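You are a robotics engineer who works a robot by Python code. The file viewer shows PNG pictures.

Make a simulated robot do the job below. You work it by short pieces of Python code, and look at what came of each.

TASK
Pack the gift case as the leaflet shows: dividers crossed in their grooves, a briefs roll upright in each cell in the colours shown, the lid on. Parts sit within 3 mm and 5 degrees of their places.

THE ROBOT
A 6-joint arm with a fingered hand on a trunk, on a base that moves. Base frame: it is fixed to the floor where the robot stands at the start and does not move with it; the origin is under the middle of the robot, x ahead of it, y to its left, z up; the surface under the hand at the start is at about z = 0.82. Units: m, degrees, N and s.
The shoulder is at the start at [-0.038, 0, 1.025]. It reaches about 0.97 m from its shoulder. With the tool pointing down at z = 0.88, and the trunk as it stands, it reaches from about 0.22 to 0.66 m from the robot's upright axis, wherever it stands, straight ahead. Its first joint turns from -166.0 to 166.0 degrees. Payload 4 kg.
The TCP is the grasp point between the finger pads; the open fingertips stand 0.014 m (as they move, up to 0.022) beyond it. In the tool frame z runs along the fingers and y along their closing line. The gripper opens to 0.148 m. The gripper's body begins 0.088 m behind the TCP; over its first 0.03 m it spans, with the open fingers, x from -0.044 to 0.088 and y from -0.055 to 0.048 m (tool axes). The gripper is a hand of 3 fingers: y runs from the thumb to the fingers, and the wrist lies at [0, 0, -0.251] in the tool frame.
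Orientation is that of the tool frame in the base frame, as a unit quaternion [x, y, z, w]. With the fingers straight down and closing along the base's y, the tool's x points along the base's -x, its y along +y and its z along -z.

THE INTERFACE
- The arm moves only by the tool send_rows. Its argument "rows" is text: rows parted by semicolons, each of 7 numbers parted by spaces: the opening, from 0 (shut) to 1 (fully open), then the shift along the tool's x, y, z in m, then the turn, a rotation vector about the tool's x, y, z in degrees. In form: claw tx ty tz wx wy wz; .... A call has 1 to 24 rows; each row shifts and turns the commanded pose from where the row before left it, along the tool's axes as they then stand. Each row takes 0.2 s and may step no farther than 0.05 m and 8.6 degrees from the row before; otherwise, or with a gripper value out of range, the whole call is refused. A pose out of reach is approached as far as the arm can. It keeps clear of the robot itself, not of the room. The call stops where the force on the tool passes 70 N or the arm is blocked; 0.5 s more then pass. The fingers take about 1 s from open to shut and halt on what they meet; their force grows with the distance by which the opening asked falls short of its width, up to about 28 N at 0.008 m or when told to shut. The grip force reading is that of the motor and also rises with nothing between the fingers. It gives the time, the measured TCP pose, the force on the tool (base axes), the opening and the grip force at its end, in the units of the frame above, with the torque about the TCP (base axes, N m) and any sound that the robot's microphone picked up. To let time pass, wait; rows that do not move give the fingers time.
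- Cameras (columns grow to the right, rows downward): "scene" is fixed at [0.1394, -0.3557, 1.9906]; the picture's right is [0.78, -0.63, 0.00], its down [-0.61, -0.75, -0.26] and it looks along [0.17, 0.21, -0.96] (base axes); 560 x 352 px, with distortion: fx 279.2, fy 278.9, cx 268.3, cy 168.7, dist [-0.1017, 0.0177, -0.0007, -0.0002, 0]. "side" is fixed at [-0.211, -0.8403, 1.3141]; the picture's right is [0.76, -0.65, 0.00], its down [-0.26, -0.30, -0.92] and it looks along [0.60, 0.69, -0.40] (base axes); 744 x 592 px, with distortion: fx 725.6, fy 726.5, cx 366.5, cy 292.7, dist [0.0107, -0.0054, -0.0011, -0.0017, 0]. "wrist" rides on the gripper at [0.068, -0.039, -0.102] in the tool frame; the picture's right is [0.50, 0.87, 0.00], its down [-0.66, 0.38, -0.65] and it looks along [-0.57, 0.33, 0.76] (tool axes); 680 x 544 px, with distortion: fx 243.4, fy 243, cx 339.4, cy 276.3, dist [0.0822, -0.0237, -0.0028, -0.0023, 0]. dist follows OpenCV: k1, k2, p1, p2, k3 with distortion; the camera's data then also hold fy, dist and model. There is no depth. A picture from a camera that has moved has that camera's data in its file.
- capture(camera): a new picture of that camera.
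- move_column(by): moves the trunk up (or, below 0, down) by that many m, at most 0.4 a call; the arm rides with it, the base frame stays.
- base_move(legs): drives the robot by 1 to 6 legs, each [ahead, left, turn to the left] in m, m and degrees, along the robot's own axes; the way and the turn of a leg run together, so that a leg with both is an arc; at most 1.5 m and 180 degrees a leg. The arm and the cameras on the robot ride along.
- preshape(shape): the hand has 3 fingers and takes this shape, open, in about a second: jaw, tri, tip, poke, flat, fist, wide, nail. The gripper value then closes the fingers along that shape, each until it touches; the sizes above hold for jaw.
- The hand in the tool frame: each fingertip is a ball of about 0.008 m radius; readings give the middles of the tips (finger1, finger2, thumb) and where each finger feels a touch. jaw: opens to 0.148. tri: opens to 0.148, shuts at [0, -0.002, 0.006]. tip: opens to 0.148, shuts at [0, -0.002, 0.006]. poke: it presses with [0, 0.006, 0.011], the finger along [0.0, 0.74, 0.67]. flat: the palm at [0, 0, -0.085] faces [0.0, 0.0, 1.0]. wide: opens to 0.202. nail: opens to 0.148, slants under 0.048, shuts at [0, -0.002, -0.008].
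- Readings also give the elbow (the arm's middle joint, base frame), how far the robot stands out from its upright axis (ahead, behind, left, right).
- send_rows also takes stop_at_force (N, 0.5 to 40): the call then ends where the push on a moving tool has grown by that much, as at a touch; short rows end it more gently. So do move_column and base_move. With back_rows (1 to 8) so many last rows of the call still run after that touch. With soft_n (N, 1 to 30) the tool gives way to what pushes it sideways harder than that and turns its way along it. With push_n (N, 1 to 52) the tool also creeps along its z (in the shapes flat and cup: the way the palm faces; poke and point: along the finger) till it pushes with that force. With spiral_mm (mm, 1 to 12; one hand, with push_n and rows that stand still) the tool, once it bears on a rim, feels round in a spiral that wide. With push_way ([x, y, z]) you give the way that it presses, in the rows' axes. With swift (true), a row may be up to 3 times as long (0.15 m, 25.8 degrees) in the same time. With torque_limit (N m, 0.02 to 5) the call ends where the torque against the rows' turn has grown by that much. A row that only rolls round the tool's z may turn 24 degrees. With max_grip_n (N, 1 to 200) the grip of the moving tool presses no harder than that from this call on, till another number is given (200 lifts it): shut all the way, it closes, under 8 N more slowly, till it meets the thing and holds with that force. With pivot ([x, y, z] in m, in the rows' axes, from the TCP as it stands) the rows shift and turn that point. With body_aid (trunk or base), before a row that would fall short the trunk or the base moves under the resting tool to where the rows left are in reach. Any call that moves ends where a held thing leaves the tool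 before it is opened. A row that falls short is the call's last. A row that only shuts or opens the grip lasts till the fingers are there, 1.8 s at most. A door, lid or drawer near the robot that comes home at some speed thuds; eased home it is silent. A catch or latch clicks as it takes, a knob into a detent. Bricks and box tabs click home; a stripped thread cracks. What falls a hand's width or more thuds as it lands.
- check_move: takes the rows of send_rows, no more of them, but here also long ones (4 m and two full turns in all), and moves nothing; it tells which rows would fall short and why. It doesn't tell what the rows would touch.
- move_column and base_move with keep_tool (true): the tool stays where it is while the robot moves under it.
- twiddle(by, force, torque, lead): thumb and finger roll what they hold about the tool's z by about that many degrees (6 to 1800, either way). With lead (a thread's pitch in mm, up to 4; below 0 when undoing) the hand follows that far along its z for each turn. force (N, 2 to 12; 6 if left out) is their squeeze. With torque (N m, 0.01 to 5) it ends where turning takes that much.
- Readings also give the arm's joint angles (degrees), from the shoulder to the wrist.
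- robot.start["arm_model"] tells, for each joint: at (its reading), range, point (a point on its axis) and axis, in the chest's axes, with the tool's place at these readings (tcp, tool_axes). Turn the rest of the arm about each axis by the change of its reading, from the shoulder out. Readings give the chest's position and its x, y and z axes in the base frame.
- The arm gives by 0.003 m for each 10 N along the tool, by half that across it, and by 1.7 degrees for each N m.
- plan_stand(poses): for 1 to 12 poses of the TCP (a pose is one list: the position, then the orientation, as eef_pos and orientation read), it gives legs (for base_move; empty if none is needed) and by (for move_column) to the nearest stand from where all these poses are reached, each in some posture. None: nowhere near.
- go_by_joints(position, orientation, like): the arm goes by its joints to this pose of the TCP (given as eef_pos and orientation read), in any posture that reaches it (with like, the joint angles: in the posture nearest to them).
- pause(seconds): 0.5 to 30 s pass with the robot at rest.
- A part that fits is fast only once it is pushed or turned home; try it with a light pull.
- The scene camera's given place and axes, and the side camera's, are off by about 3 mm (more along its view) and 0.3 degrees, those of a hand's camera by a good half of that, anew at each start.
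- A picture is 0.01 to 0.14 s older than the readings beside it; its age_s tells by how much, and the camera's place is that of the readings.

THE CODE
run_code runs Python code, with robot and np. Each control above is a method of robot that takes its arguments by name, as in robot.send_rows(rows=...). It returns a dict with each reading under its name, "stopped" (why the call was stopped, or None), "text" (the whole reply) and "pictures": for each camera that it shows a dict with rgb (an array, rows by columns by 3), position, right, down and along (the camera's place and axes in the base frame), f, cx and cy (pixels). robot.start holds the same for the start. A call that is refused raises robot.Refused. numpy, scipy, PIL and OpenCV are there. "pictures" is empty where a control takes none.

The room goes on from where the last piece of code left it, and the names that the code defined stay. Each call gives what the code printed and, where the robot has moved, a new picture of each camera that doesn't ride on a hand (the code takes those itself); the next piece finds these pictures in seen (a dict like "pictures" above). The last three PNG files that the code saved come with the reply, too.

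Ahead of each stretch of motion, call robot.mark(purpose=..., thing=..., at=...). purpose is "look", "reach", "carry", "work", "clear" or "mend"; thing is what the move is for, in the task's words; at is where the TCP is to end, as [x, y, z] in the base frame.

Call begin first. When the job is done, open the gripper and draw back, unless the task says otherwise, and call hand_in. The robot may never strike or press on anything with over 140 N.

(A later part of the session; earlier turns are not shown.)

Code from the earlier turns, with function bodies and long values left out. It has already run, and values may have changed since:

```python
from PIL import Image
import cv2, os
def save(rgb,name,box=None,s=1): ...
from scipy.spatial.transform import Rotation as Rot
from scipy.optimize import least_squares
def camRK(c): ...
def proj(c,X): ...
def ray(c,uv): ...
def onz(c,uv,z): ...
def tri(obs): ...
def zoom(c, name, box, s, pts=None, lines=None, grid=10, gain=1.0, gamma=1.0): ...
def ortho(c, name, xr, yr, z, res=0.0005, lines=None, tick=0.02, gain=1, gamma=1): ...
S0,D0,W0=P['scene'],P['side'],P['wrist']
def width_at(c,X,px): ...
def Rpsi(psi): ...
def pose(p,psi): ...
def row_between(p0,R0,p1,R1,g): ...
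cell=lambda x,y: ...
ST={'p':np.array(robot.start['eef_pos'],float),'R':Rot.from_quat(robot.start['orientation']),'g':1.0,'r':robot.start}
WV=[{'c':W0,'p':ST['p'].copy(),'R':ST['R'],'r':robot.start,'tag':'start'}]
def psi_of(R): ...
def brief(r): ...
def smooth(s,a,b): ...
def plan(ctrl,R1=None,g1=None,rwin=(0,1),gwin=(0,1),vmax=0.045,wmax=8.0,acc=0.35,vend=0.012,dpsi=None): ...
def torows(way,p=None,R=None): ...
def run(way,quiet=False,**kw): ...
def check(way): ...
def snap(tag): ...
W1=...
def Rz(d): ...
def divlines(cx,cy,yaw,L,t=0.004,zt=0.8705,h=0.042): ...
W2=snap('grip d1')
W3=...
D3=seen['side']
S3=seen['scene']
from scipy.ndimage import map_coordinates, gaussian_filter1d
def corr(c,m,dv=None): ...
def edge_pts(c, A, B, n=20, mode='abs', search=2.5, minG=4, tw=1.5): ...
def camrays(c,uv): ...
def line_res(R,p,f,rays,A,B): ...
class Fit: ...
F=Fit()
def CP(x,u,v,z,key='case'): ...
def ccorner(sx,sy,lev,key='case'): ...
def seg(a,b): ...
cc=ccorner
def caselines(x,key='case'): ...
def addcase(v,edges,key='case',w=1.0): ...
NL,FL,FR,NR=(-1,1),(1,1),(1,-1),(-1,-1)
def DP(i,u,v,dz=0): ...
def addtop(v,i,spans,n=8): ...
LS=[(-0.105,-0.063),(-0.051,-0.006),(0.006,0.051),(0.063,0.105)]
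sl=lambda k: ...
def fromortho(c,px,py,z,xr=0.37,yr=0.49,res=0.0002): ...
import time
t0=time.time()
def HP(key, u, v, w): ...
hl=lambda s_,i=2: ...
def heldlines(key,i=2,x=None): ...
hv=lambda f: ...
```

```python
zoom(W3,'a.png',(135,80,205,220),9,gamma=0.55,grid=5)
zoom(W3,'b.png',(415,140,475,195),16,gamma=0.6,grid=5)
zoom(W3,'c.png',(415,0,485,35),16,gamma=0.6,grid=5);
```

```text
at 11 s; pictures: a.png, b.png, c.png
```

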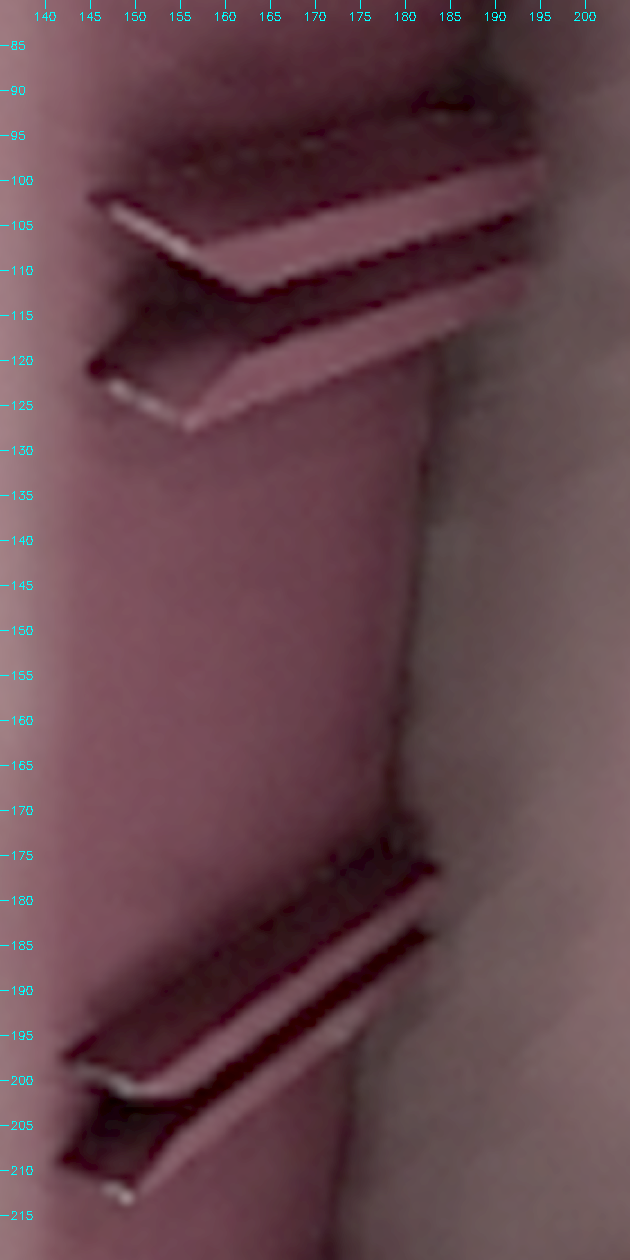

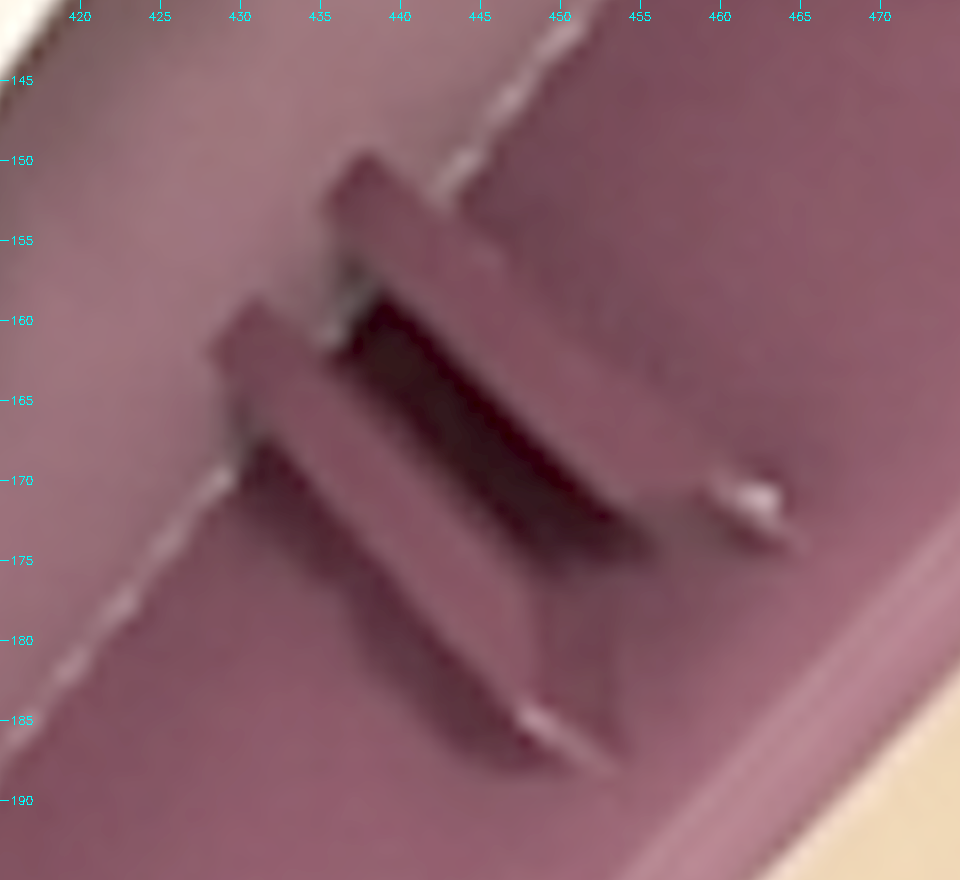

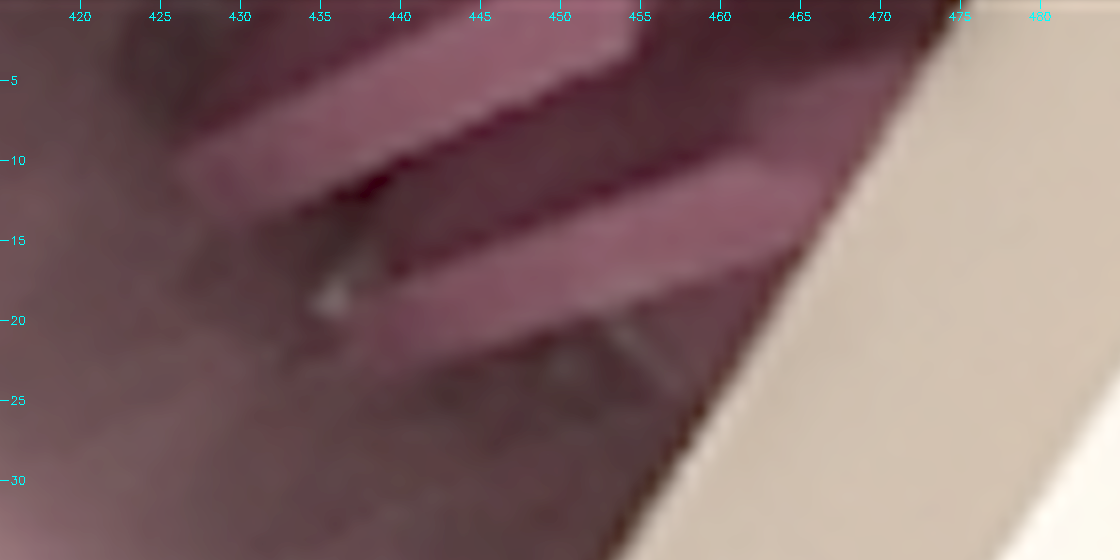

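```python
F.par('rib',[0.005,0.0018,0.0025,0.860,0.866],[0.002,0.001,0.001,0.005,0.005]) # depth, half gap, thickness, flare start z, tip z
def RP(wall,k,side,what,key='case'):
    def fn(x):
        hx,hy,zt,z0,w,zf=x['cd'];rd,g,rt,z1,z2=x['rib'];p=x['dd'][4]
        off,z={'tip':(g+rt,z2),'fl':(g,z1),'bi':(g,zf),'bo':(g+rt,zf)}[what]
        a=k*p+side*off
        return CP(x,wall[0]*(hx-w-rd),a,z,key) if wall[0] else CP(x,a,wall[1]*(hy-w-rd),z,key)
    return fn
for wall,k,side,what,uv in [((-1,0),0,1,'tip',(157,107.3)),((-1,0),0,1,'fl',(162.3,112)),((-1,0),0,1,'bi',(195,102.5)),((-1,0),0,1,'bo',(196,97.5)),((-1,0),0,-1,'tip',(156,127.5)),((-1,0),0,-1,'fl',(162,119.5)),((-1,0),0,-1,'bi',(193.7,108.5)),
 ((-1,0),-1,1,'tip',(150,200.7)),((-1,0),-1,-1,'tip',(149.5,213)),((-1,0),-1,-1,'fl',(155,205.3)),
 ((1,0),1,1,'tip',(459.7,170)),((1,0),1,1,'fl',(454,171.3)),((1,0),1,1,'bo',(438,149.5)),((1,0),1,1,'bi',(435,153)),((1,0),1,-1,'tip',(448,184.7)),((1,0),1,-1,'fl',(448.5,177)),((1,0),1,-1,'bi',(431,158.7)),((1,0),1,-1,'bo',(428,162)),
 ((0,1),0.5,-1,'fl',(455,2.5)),((0,1),0.5,-1,'bi',(430,14)),((0,1),0.5,-1,'bo',(426,10)),((0,1),0.5,1,'fl',(461,9.7)),((0,1),0.5,1,'bo',(439,23))]:
    F.point('W3',RP(wall,k,side,what),uv,1,'rib')
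F.point('W3',cc(-1,-1,'floor'),(171.5,233),0.5,'floorc')
F.solve(['rib'],show=False)
F.solve(show=['wm','dm','case','cd','dd','rib','h1','dh','v_W3']);F.report(lambda f:f['tag'] in('rib','floorc') or f['tag'].startswith('rim'))
```

```text
wm [ 0.0003 -0.0016 -0.      0.004   0.0011  0.0009] +- [0.0005 0.0008 0.0009 0.0013 0.0015 0.0011]
dm [-0.0006  0.0015 -0.0011 -0.0005 -0.0023 -0.0023] +- [0.002  0.0018 0.0024 0.0016 0.0018 0.0013]
v_W3 [ 0.0001  0.      0.0002  0.0002 -0.0001  0.0003] +- [0.0003 0.0003 0.0003 0.0008 0.0008 0.0008]
case [0.3394 0.016  0.8311] +- [0.0004 0.0005 0.0944]
cd [0.0893 0.1179 0.875  0.8185 0.0059 0.8255] +- [0.0002 0.0002 0.0011 0.0011 0.0004 0.0012]
dd [0.8706 0.0031 0.1122 0.0825 0.0567] +- [0.0011 0.     0.0005 0.003  0.0001]
dh [0.044  0.0035] +- [0.0005 0.001 ]
h1 [ 0.3633  0.0173  0.9279 -0.1309 -7.7163  0.733 ] +- [0.0005 0.0005 0.0012 0.2312 0.1933 0.1173]
rib [0.0048 0.0019 0.0029 0.8653 0.871 ] +- [0.0004 0.0001 0.0002 0.0012 0.0011]
W0 rim[0 1] 20 -0.06 0.04 | W0 rim[1 0] 15 0.00 0.15 | W0 rim[ 0 -1] 20 -0.06 0.08 | W3 rim[0 1] 20 -0.04 0.03 | W3 rim[1 0] 20 -0.00 0.06 | W3 rim[ 0 -1] 20 -0.05 0.08 | W3 rim[-1  0] 15 -0.07 0.45 | D0 rim[0 1] 20 0.04 0.14 | D0 rim[1 0] 20 -0.06 0.06 | S0 rim[0 1] 20 0.38 0.06 | S0 rim[1 0] 20 0.09 0.37 | S0 rim[ 0 -1] 20 -0.58 0.28 | W3 floorc 0.27 | W0 floorc 0.24 | W3 rib 0.29 | W3 rib 0.12 | W3 rib 0.29 | W3 rib 0.32 | W3 rib 0.22 | W3 rib 0.04 | W3 rib 0.23 | W3 rib 0.62 | W3 rib 0.40 | W3 rib 0.39 | W3 rib 0.55 | W3 rib 0.54 | W3 rib 0.28 | W3 rib 0.06 | W3 rib 0.19 | W3 rib 0.09 | W3 rib 0.39 | W3 rib 0.20 | W3 rib 0.10 | W3 rib 0.20 | W3 rib 0.19 | W3 rib 0.36 | W3 rib 0.25 | W3 floorc 1.30 |
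at 11 s; pictures: none, as the robot has not moved
```

```python
def Rheld(h): return Rot.from_matrix(Rz(h[5])@cv2.Rodrigues(np.radians([h[3],h[4],0.]))[0])
def tool_for(h,ptgt,yaw,r=None,tilt=(0,0)):
    # measured tool pose that puts the held part (now at h) at ptgt, upright, with that yaw
    r=r or ST['r'];p=np.array(r['eef_pos']);R=Rot.from_quat(r['orientation'])
    dR=Rheld([0,0,0,tilt[0],tilt[1],yaw])*Rheld(h).inv()
    return np.array(ptgt)+dR.apply(p-h[:3]),dR*R
def ascmd(p,R,k=1.0):
    # add the present difference between commanded and measured pose
    r=ST['r'];return p+k*(ST['p']-np.array(r['eef_pos'])),Rot.from_rotvec(k*(ST['R']*Rot.from_quat(r['orientation']).inv()).as_rotvec())*R
tg=CP(F.x,0.02835,0,0.879+0.044);print(tg)
p,R=ascmd(*tool_for(F.x['h1'],tg,F.x['case'][2]),k=0.5);print(p,R.as_quat())
way=plan([p],R,0.0,vmax=0.01,wmax=3)
if check(way):
    r=run(way)
    W4=snap('d1 lined up');zoom(W4,'a.png',(0,0,680,544),2,grid=40)
```

```text
[0.3678 0.0164 0.923 ]
[0.3731 0.0153 0.9184] [ 0.7011  0.7099 -0.0467 -0.0484]
5 rows: every row is in reach
t 12.1 pos [0.3746, 0.0164, 0.9192] psi -89.11 tilt [-7.76 -0.06] F [0.0, 0.2, -0.9] T [0.05, 0.02, 0.01] w 0.0013 ff 27.8 stop None
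   cmd [0.3731 0.0153 0.9184] tips [[0.0046, 0.0033, 0.0026], [-0.0041, 0.002, 0.0033], [-0.0001, -0.0052, 0.0042]] q [-2.3, 8.7, 0.0, 111.5, -0.3, 56.8, 1.7]
    touch [None, None, [-0.0003, -0.005, 0.0073]]
    joints allow a turn about the tool's z of [170.0, -170.0]
at 12 s; pictures: scene, side, a.png
```

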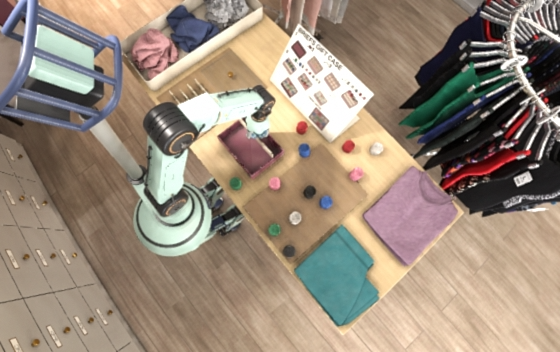

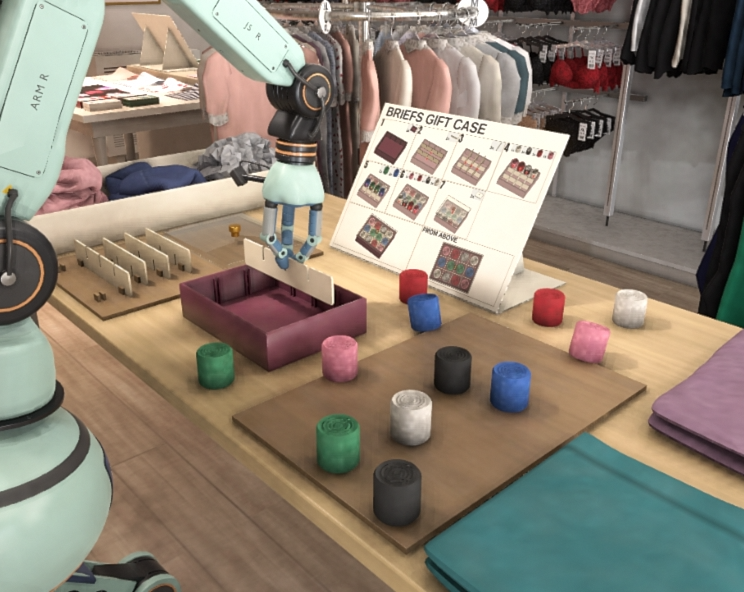

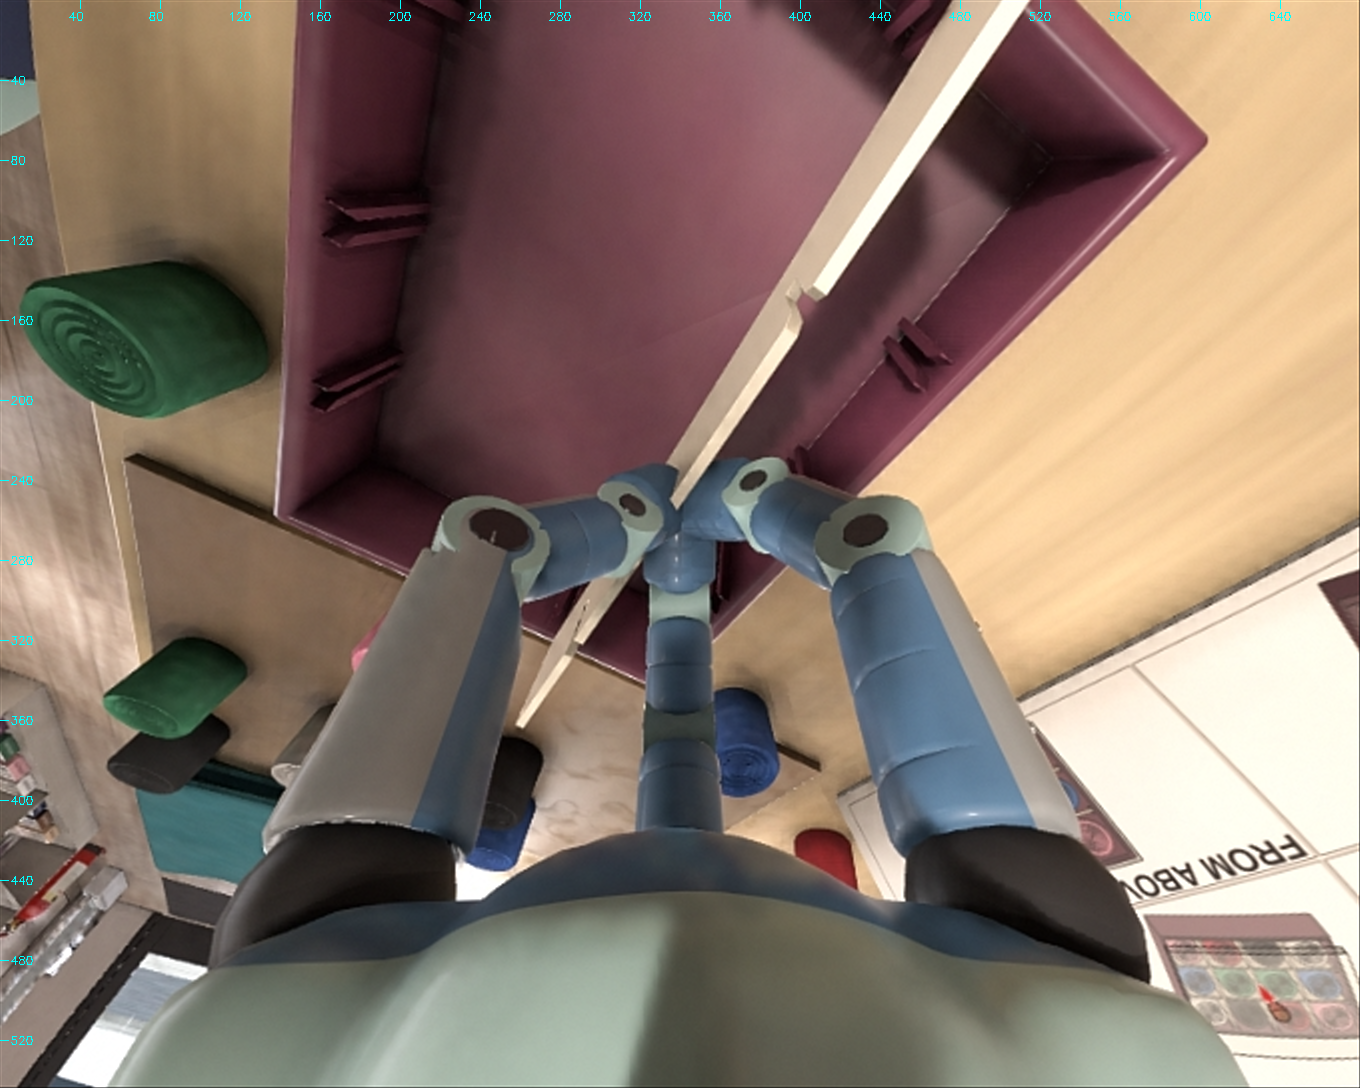

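```python
def colat(c,X):
    q=proj(c,X);a=np.asarray(c['rgb'])
    if not(1<q[0]<a.shape[1]-2 and 1<q[1]<a.shape[0]-2): return None
    return a[int(round(q[1])),int(round(q[0]))].astype(float)
def purple(k): return k is not None and k[0]>1.2*k[1] and k[2]>1.02*k[1] and k[2]<k[0] and k[0]>1.15*k[2]*0.95
def woody(k): return k is not None and k[0]>k[1]>k[2]*1.06 and k[0]>50
def autorim(view,key,nseg=10):
    c=F.cam(view);n=0
    for a,b in[(NL,FL),(FL,FR),(NR,FR),(NL,NR)]:
        A,B=cc(*a,'top',key)(F.x),cc(*b,'top',key)(F.x);out=Rz(F.x[key][2])@np.array([a[0]+b[0],a[1]+b[1],0])/2.
        if (c['position']-A)@out>0: continue
        for i in range(nseg):
            ts=(0.02+0.96*i/nseg,0.02+0.96*(i+1)/nseg);ok=True
            for t in np.linspace(*ts,5):
                X=A+(B-A)*t;v=X-c['position']
                if v@c['along']/np.linalg.norm(v)<0.5 or not(purple(colat(c,X-out*0.003)) and woody(colat(c,X+out*0.004))): ok=False
            if ok: F.edge(view,seg(cc(*a,'top',key),cc(*b,'top',key)),ts,mode=tuple(out),n=4,tag='rim');n+=1
    return n
def held_pred(hkey,r0,r1):
    h=F.x[hkey];p0,R0=np.array(r0['eef_pos']),Rot.from_quat(r0['orientation']);p1,R1=np.array(r1['eef_pos']),Rot.from_quat(r1['orientation'])
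    dR=R1*R0.inv();p=p1+dR.apply(h[:3]-p0);Rn=dR*Rheld(h)
    yv=Rn.apply([0,1,0]);yaw=np.degrees(np.arctan2(-yv[0],yv[1]));w=(Rot.from_euler('z',-yaw,degrees=True)*Rn).as_rotvec(degrees=True)
    return np.r_[p,w[0],w[1],yaw]
def held_edges_long(v,key):
    for a,b in [(0.063,0.1),(-0.105,-0.064)]:
        for s_ in(-1,1): F.edge(v,seg(HP(key,s_,a,0),HP(key,s_,b,0)),(0,1),mode=(-s_,0,0),n=8,tag='htop')
    F.edge(v,seg(HP(key,1,0.02,0),HP(key,1,0.05,0)),(0,1),mode=(-1,0,0),n=8,tag='htop')
    F.edge(v,seg(HP(key,-1,0.02,1),HP(key,-1,0.1,1)),(0,1),mode=(1,0,0),n=16,tag='hbot')
    F.edge(v,seg(HP(key,-1,-0.095,1),HP(key,-1,-0.08,1)),(0,1),mode=(1,0,0),n=6,tag='hbot')
def held_edges_side(v,key,i=2,ends=(1,-1)):
    F.edge(v,seg(HP(key,-1,-0.1,1),HP(key,-1,0.09,1)),(0,1),mode=(0,0,1),n=20,tag='hbot')
    if -1 in ends: F.edge(v,seg(HP(key,1,hl(-1,i),0.3),HP(key,1,hl(-1,i),0.85)),(0,1),mode=(0,1,0),n=8,tag='hend')
    if 1 in ends: F.edge(v,seg(HP(key,-1,hl(1,i),0.15),HP(key,-1,hl(1,i),0.7)),(0,1),mode=(0,-1,0),n=8,tag='hend')
    F.edge(v,seg(HP(key,0,0.065,0),HP(key,0,0.105,0)),(0,1),mode='ridge',n=8,tag='htop')
D4=seen['side']
F.view('W4',W4,'wm');F.view('D4',D4,'dm',False)
print(autorim('W4','case'))
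hp=held_pred('h1',WV[3]['r'],WV[4]['r']);print('pred',hp)
F.par('h1b',hp,[0.002]*3+[1,2,1])
held_edges_long('W4','h1b');held_edges_side('D4','h1b')
for k,uv in {1:(403,155.5),-1:(287.3,324.7)}.items(): F.point('W4',HP('h1b',0,sl(k),0),uv,0.7,'hslot')
nv=lambda f:f['view'] in('W4','D4')
for it in range(2): F.measure(3 if it==0 else 2,only=nv);F.solve(['v_W4','h1b'],only=nv,show=it==1)
F.report(nv)
def relcase(hkey,key='case'):
    for nm,w in(('top',0),('bottom',1)):
        print(nm,[np.round(Rz(-F.x[key][2])@(HP(hkey,0,v,w)(F.x)-[*F.x[key][:2],0]),4) for v in(-0.11,0,0.11)])
relcase('h1b')
F.show('W4','a.png',(130,0,620,380),2.8,lines=heldlines('h1b')+caselines(F.x)[3:],gamma=0.8,grid=20)
```

```text
13
pred [ 0.3685  0.0176  0.9237 -0.208   0.0688  1.0847]
v_W4 [-0.0003 -0.0001 -0.0002  0.0004 -0.0005  0.    ] +- [0.0002 0.0002 0.0001 0.0007 0.0007 0.0007]
h1b [ 0.3692  0.0165  0.9234 -0.1798  0.0031  1.0518] +- [0.0001 0.0003 0.0002 0.1775 0.1162 0.0608]
W4 rim 4 -0.06 0.01 | W4 rim 4 -0.08 0.03 | W4 rim 4 -0.13 0.04 | W4 rim 4 -0.03 0.04 | W4 rim 4 -0.09 0.01 | W4 rim 4 0.28 0.02 | W4 rim 0  | W4 rim 0  | W4 rim 4 0.08 0.02 | W4 rim 4 0.40 0.06 | W4 rim 4 0.10 0.14 | W4 rim 4 -0.57 0.09 | W4 rim 4 -0.45 0.04 | W4 htop 7 0.03 0.03 | W4 htop 8 -0.01 0.02 | W4 htop 8 0.06 0.49 | W4 htop 8 -0.05 0.03 | W4 htop 8 -0.04 0.03 | W4 hbot 16 0.02 0.02 | W4 hbot 6 -0.12 0.06 | D4 hbot 20 0.02 0.08 | D4 hend 8 -0.14 0.04 | D4 hend 8 0.04 0.06 | D4 htop 8 -0.06 0.04 | W4 hslot 0.50 | W4 hslot 1.45 | 
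top [array([ 0.0302, -0.1099,  0.9238]), array([0.0298, 0.0001, 0.9234]), array([0.0294, 0.1101, 0.9231])]
bottom [array([ 0.0302, -0.1101,  0.8798]), array([ 0.0298, -0.0001,  0.8795]), array([0.0294, 0.1099, 0.8791])]
at 12 s; pictures: a.png
```

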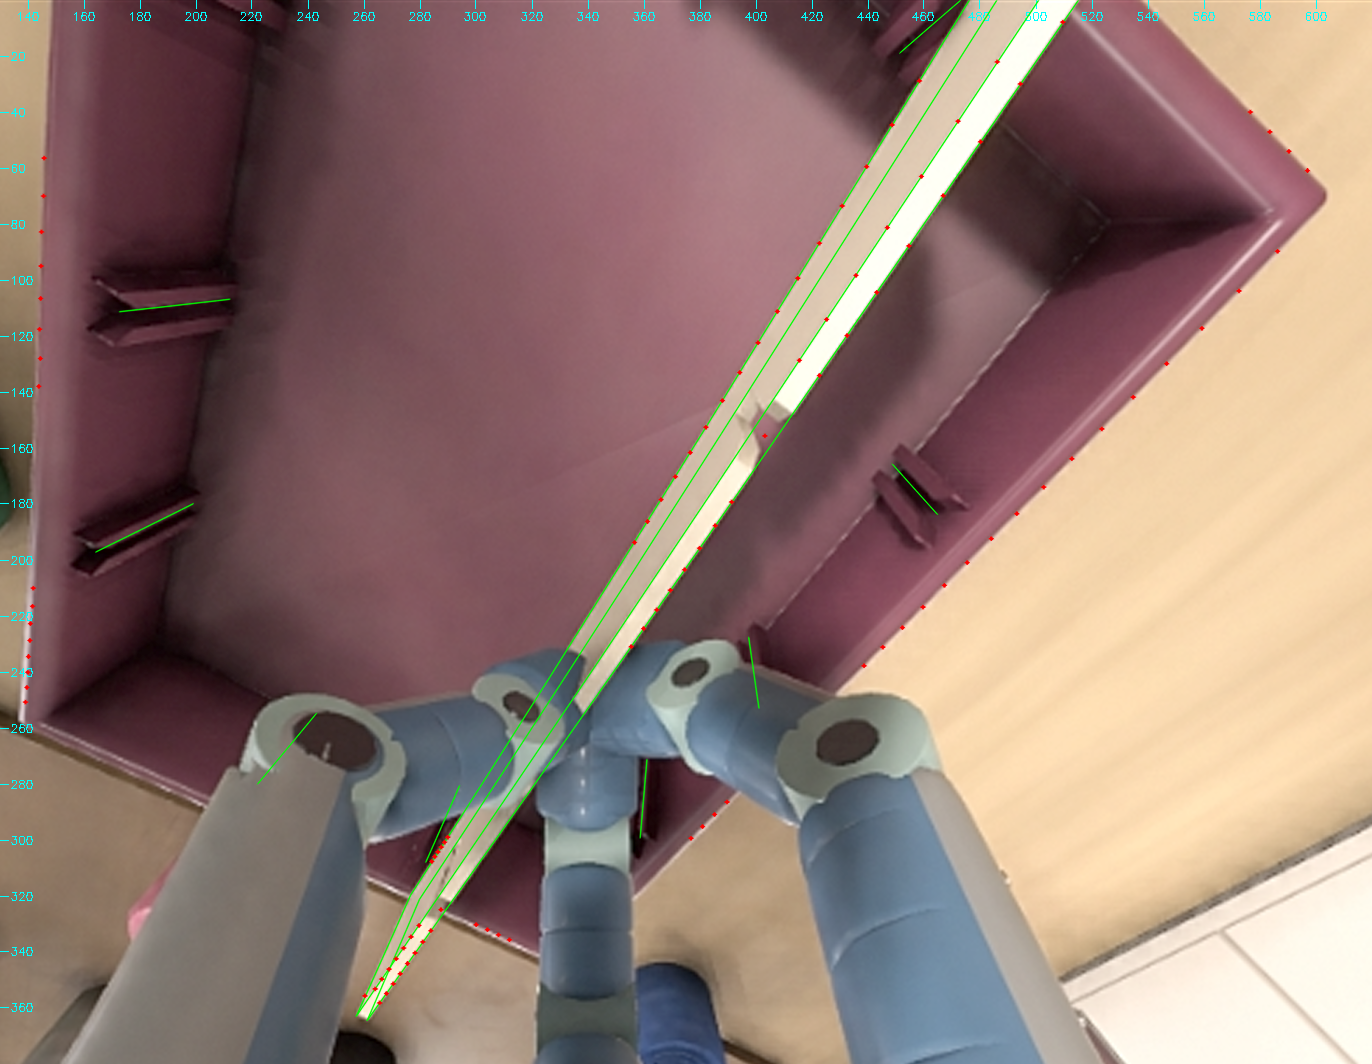

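```python
p=ST['p']+[-0.0012,-0.0005,0];R=Rot.from_euler('z',-0.2,degrees=True)*ST['R']
way=[(p+[0,0,-0.002],R,0.0)]+[(p+[0,0,-z],R,0.0) for z in np.r_[np.arange(0.006,0.05,0.004),0.052,0.054,0.0555,0.057]]
r=run(way,stop_at_force=6)
print(r['text'][:600])
print('pred',held_pred('h1b',WV[4]['r'],r))
W5=snap('d1 down');zoom(W5,'a.png',(0,0,680,544),2,grid=40)
```

```text
t 16.1 pos [0.3739, 0.0166, 0.8635] psi -89.12 tilt [-7.84  0.02] F [0.7, -0.8, 1.8] T [0.13, 0.03, -0.02] w 0.0015 ff 28.3 stop stopped in row 16: the force on the tool changed by as much as was asked; the commanded pose now lies on the row's line, as far along as the tool got
   cmd [0.3739 0.0166 0.8635] tips [[0.0053, 0.0018, 0.0029], [-0.0041, 0.002, 0.0033], [-0.0001, -0.0052, 0.0042]] q [-2.1, 13.9, 0.0, 114.5, 0.0, 48.5, 1.2]
    touch [None, None, [-0.0002, -0.0063, 0.0066]]
    joints allow a turn about the tool's z of [170.0, -170.0]
    stopped in row 16 the force on the tool changed by as much as was asked; the commanded pose now lies on the row's line, as far along as the tool got
clock: 16.1
eef_pos: [0.3739, 0.0166, 0.8635]
orientation: [0.7, 0.711, -0.048, -0.049]
contact_force: [0.7, -0.8, 1.8]
torque: [0.13, 0.03, -0.02]
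width: 0.0015
finger_force: 28.3
shape: jaw
fingertips: [[0.0053, 0.0018, 0.0029], [-0.0041, 0.002, 0.0033], [-0.0001, -0.0052, 0.0042]]
touch: [-, -, [-0.0002, -0.0063, 0.0066]]
joint angles: [-2.1, 13.9, 0.0, 114.5, 0.0, 48.5, 1.2]
elbow: [0.1534, 0.0071, 1.3487]
joints allow a turn about the tool's z of: [170.0, -170.0]
trunk travel left (down, up): [-0.175, 0.142]
robot x, y, heading: [-0.0005, 0.0031, 0.1]
stands out: [0.455, 0.313, 0.352, 0.2
pred [ 0.3685  0.0167  0.8678 -0.0981  0.083   1.0465]
at 16 s; pictures: scene, side, a.png
```

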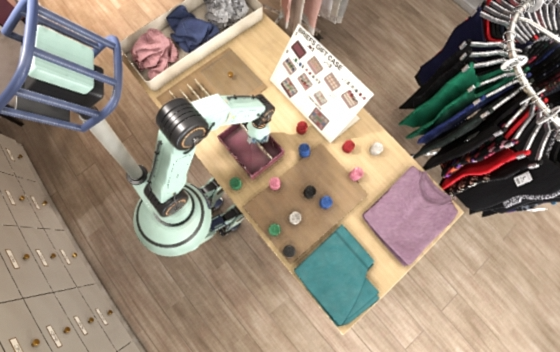

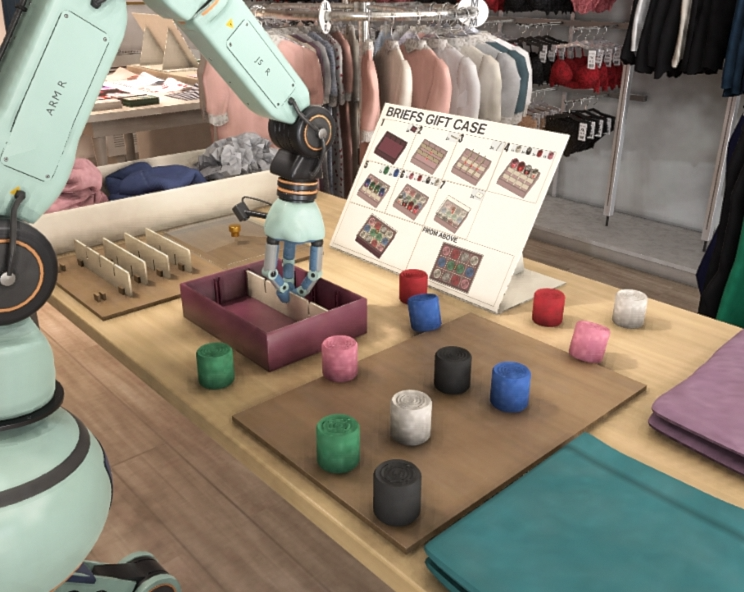

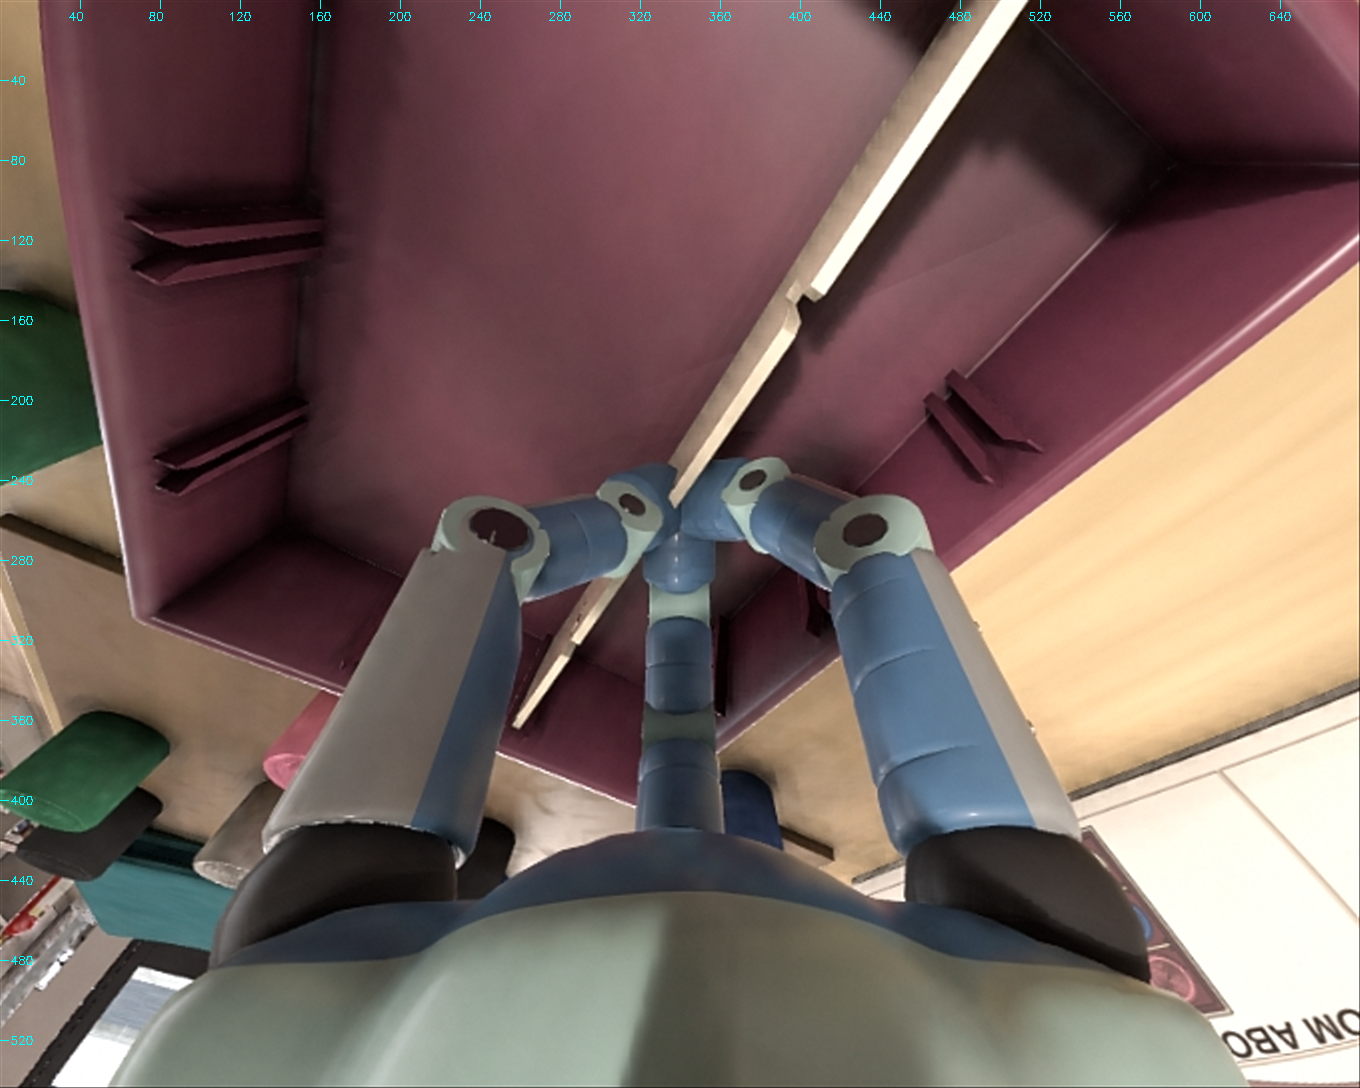

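```python
robot.mark(purpose='clear',thing='first long divider',at=[0.372,0.0166,0.92])
p=ST['p']+[0,0,-0.002]
r=run([(p,ST['R'],0.0),(p,ST['R'],0.06)])
W6=snap('d1 opening');zoom(W6,'a.png',(0,0,680,544),2,grid=40)
```

```text
t 17.4 pos [0.374, 0.0149, 0.8618] psi -89.12 tilt [-7.68  0.02] F [5.4, -1.5, 2.8] T [-0.01, 0.04, 0.01] w 0.0091 ff 0.0 stop None
   cmd [0.3739 0.0166 0.8615] tips [[0.0095, 0.0058, 0.0055], [-0.0106, 0.0059, 0.0056], [0.0004, -0.01, 0.0048]] q [-2.2, 14.1, 0.0, 114.6, 0.0, 48.2, 1.3]
    touch [None, None, [0.0002, -0.0107, 0.0044]]
    joints allow a turn about the tool's z of [170.0, -170.0]
at 17 s; pictures: scene, side, a.png
```

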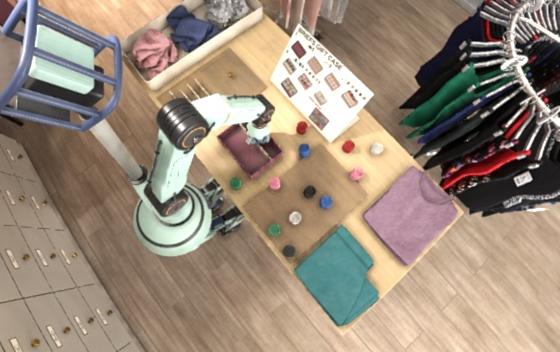

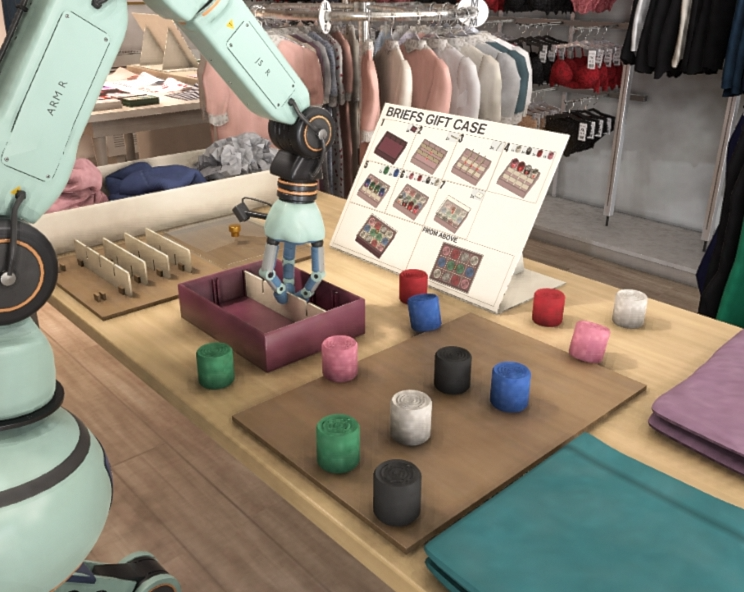

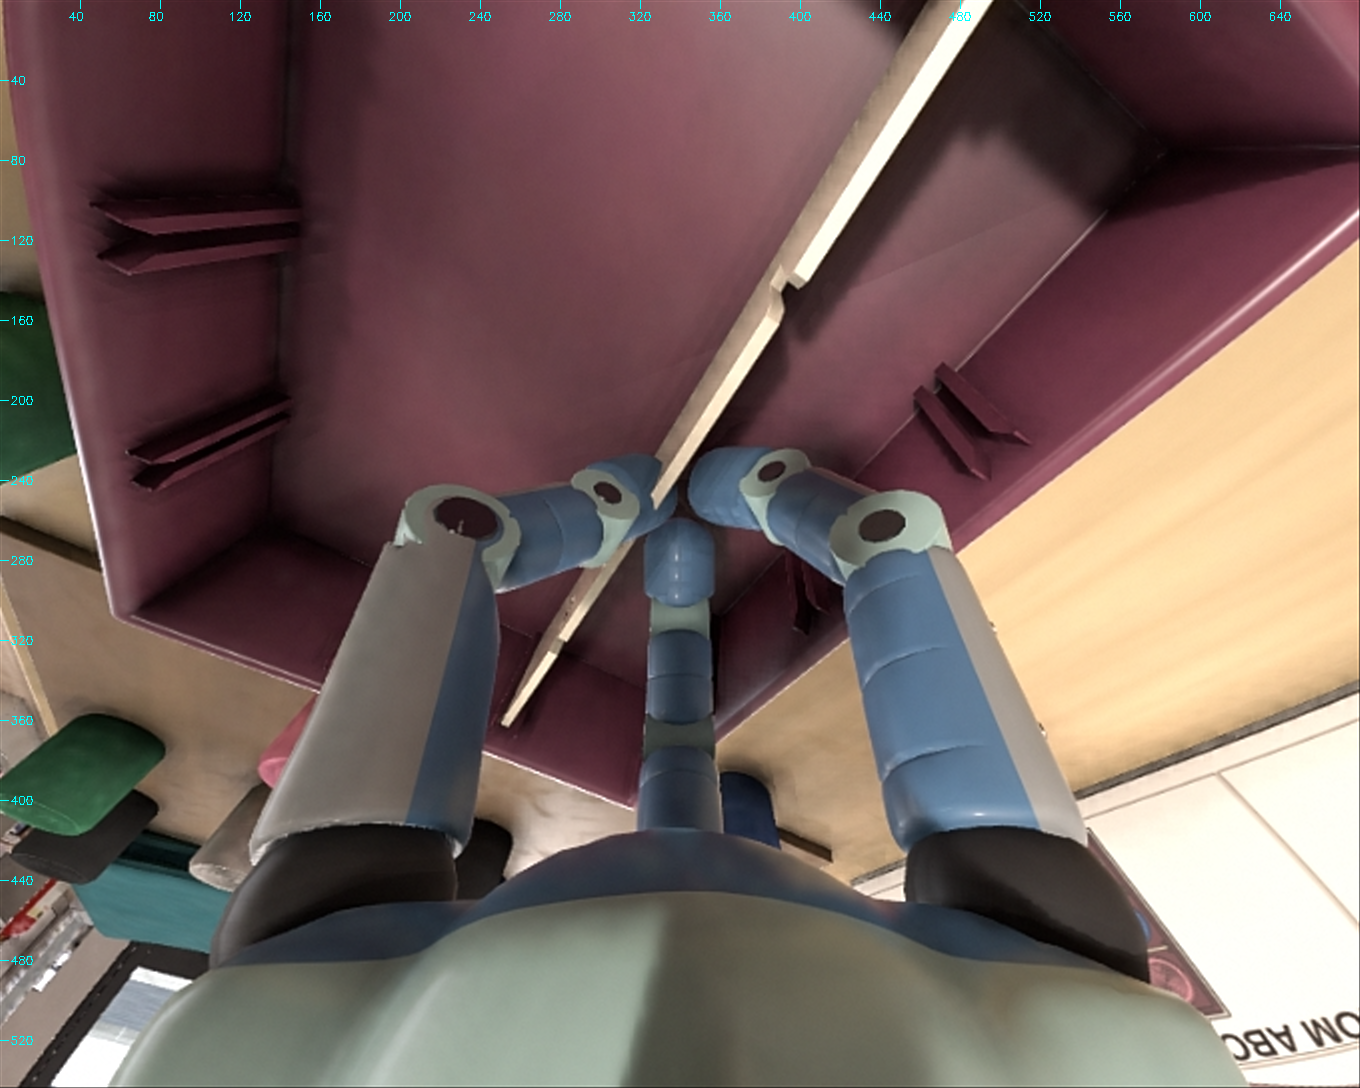

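```python
robot.mark(purpose='mend',thing='thumb caught in the first long divider',at=[0.372,0.0166,0.862])
r=robot.pause(seconds=2.0);ST['r']=r;brief(r)
W7=snap('d1 wait')
a=zoom(W6,None,(280,200,400,320),6,gamma=0.8);b=zoom(W7,None,(280,200,400,320),6,gamma=0.8)
Image.fromarray(np.hstack([a,b])).save('a.png')
```

```text
t 19.4 pos [0.3747, 0.0162, 0.8623] psi -89.13 tilt [-7.52  0.18] F [6.0, 0.4, 4.9] T [0.02, 0.07, 0.0] w 0.0086 ff 0.0 stop None
   cmd [0.3739 0.0166 0.8615] tips [[0.011, 0.006, 0.0056], [-0.0106, 0.0059, 0.0056], [-0.0001, -0.013, 0.006]] q [-2.2, 14.0, 0.0, 114.5, 0.0, 48.3, 1.3]
    mean force [5.33, -0.46, 4.15]
    touch [None, None, [0.0, -0.013, 0.005]]
at 19 s; pictures: scene, side, a.png
```

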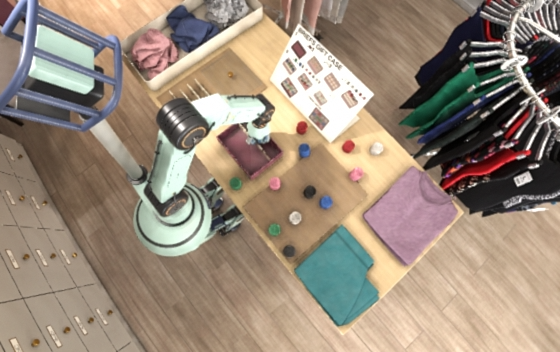

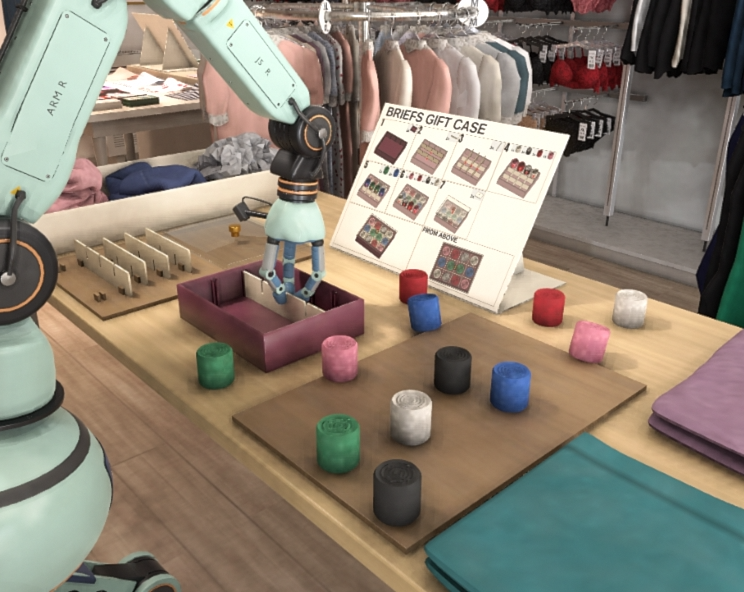

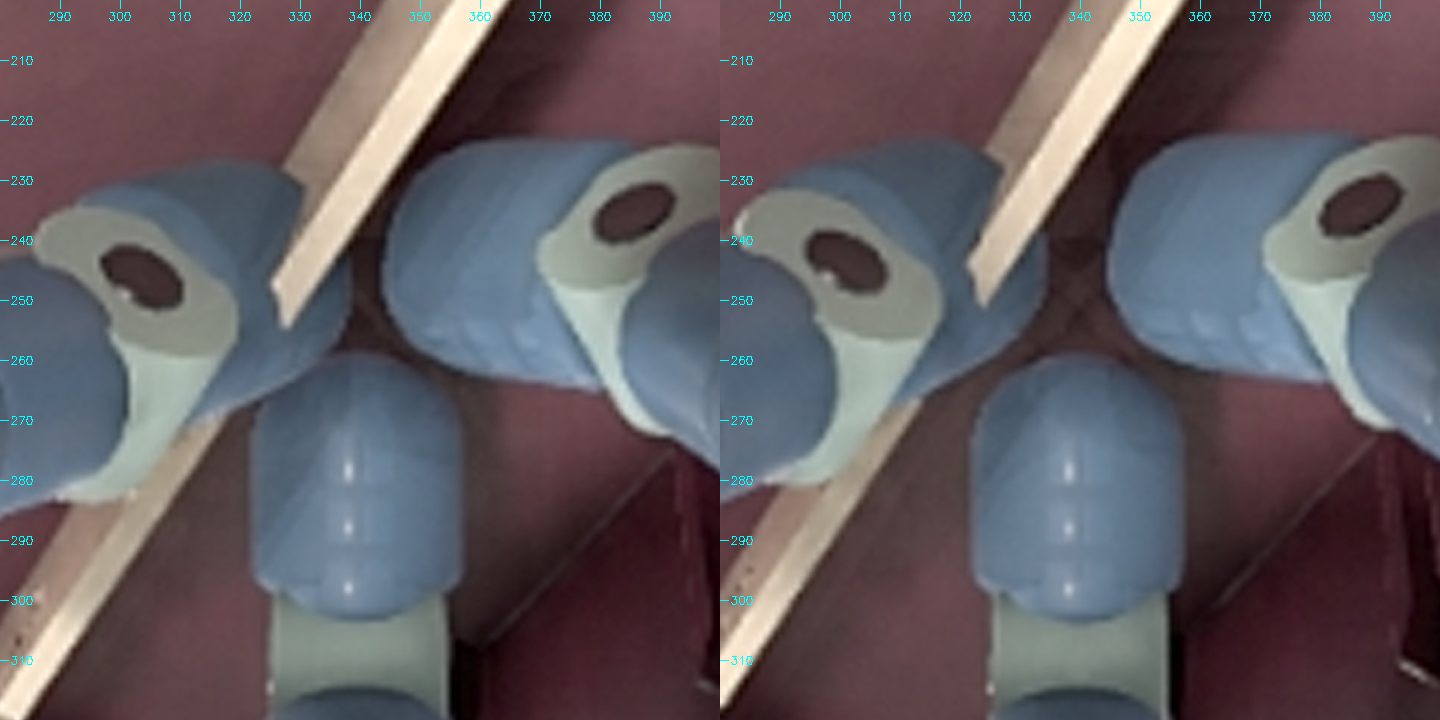

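```python
def twist_way(angles,shift,g,piv=None):
    r=ST['r'];piv=ST['p']+ST['R'].apply(r['fingertips'][2]) if piv is None else piv;way=[]
    for a,s_ in zip(angles,shift):
        Q=Rot.from_euler('z',a,degrees=True);way.append((piv+Q.apply(ST['p']-piv)+np.array(s_),Q*ST['R'],g))
    return way
ang=[0,4,8,12,16,20]
way=twist_way(ang,[[-0.0005*i,0,-0.0015] for i in range(6)],0.06)
r=run(way)
W8=snap('d1 twist');zoom(W8,'a.png',(0,0,680,544),2,grid=40);zoom(W8,'b.png',(280,200,400,320),6,gamma=0.8);
```

```text
t 21.0 pos [0.3689, 0.0204, 0.8596] psi -69.27 tilt [-7.24 -2.64] F [-0.8, 0.3, 0.3] T [-0.01, -0.01, -0.01] w 0.0095 ff 0.1 stop None
   cmd [0.3705 0.0213 0.86  ] tips [[0.0097, 0.0074, 0.0053], [-0.0106, 0.0059, 0.0056], [-0.0005, -0.0153, 0.0073]] q [-4.5, 13.7, 0.0, 115.7, -4.0, 47.3, -13.4]
    touch [[0.0129, -0.0002, 0.006], None, [-0.0031, -0.0096, 0.0059]]
    joints allow a turn about the tool's z of [180.0, -160.0]
at 21 s; pictures: scene, side, a.png, b.png
```

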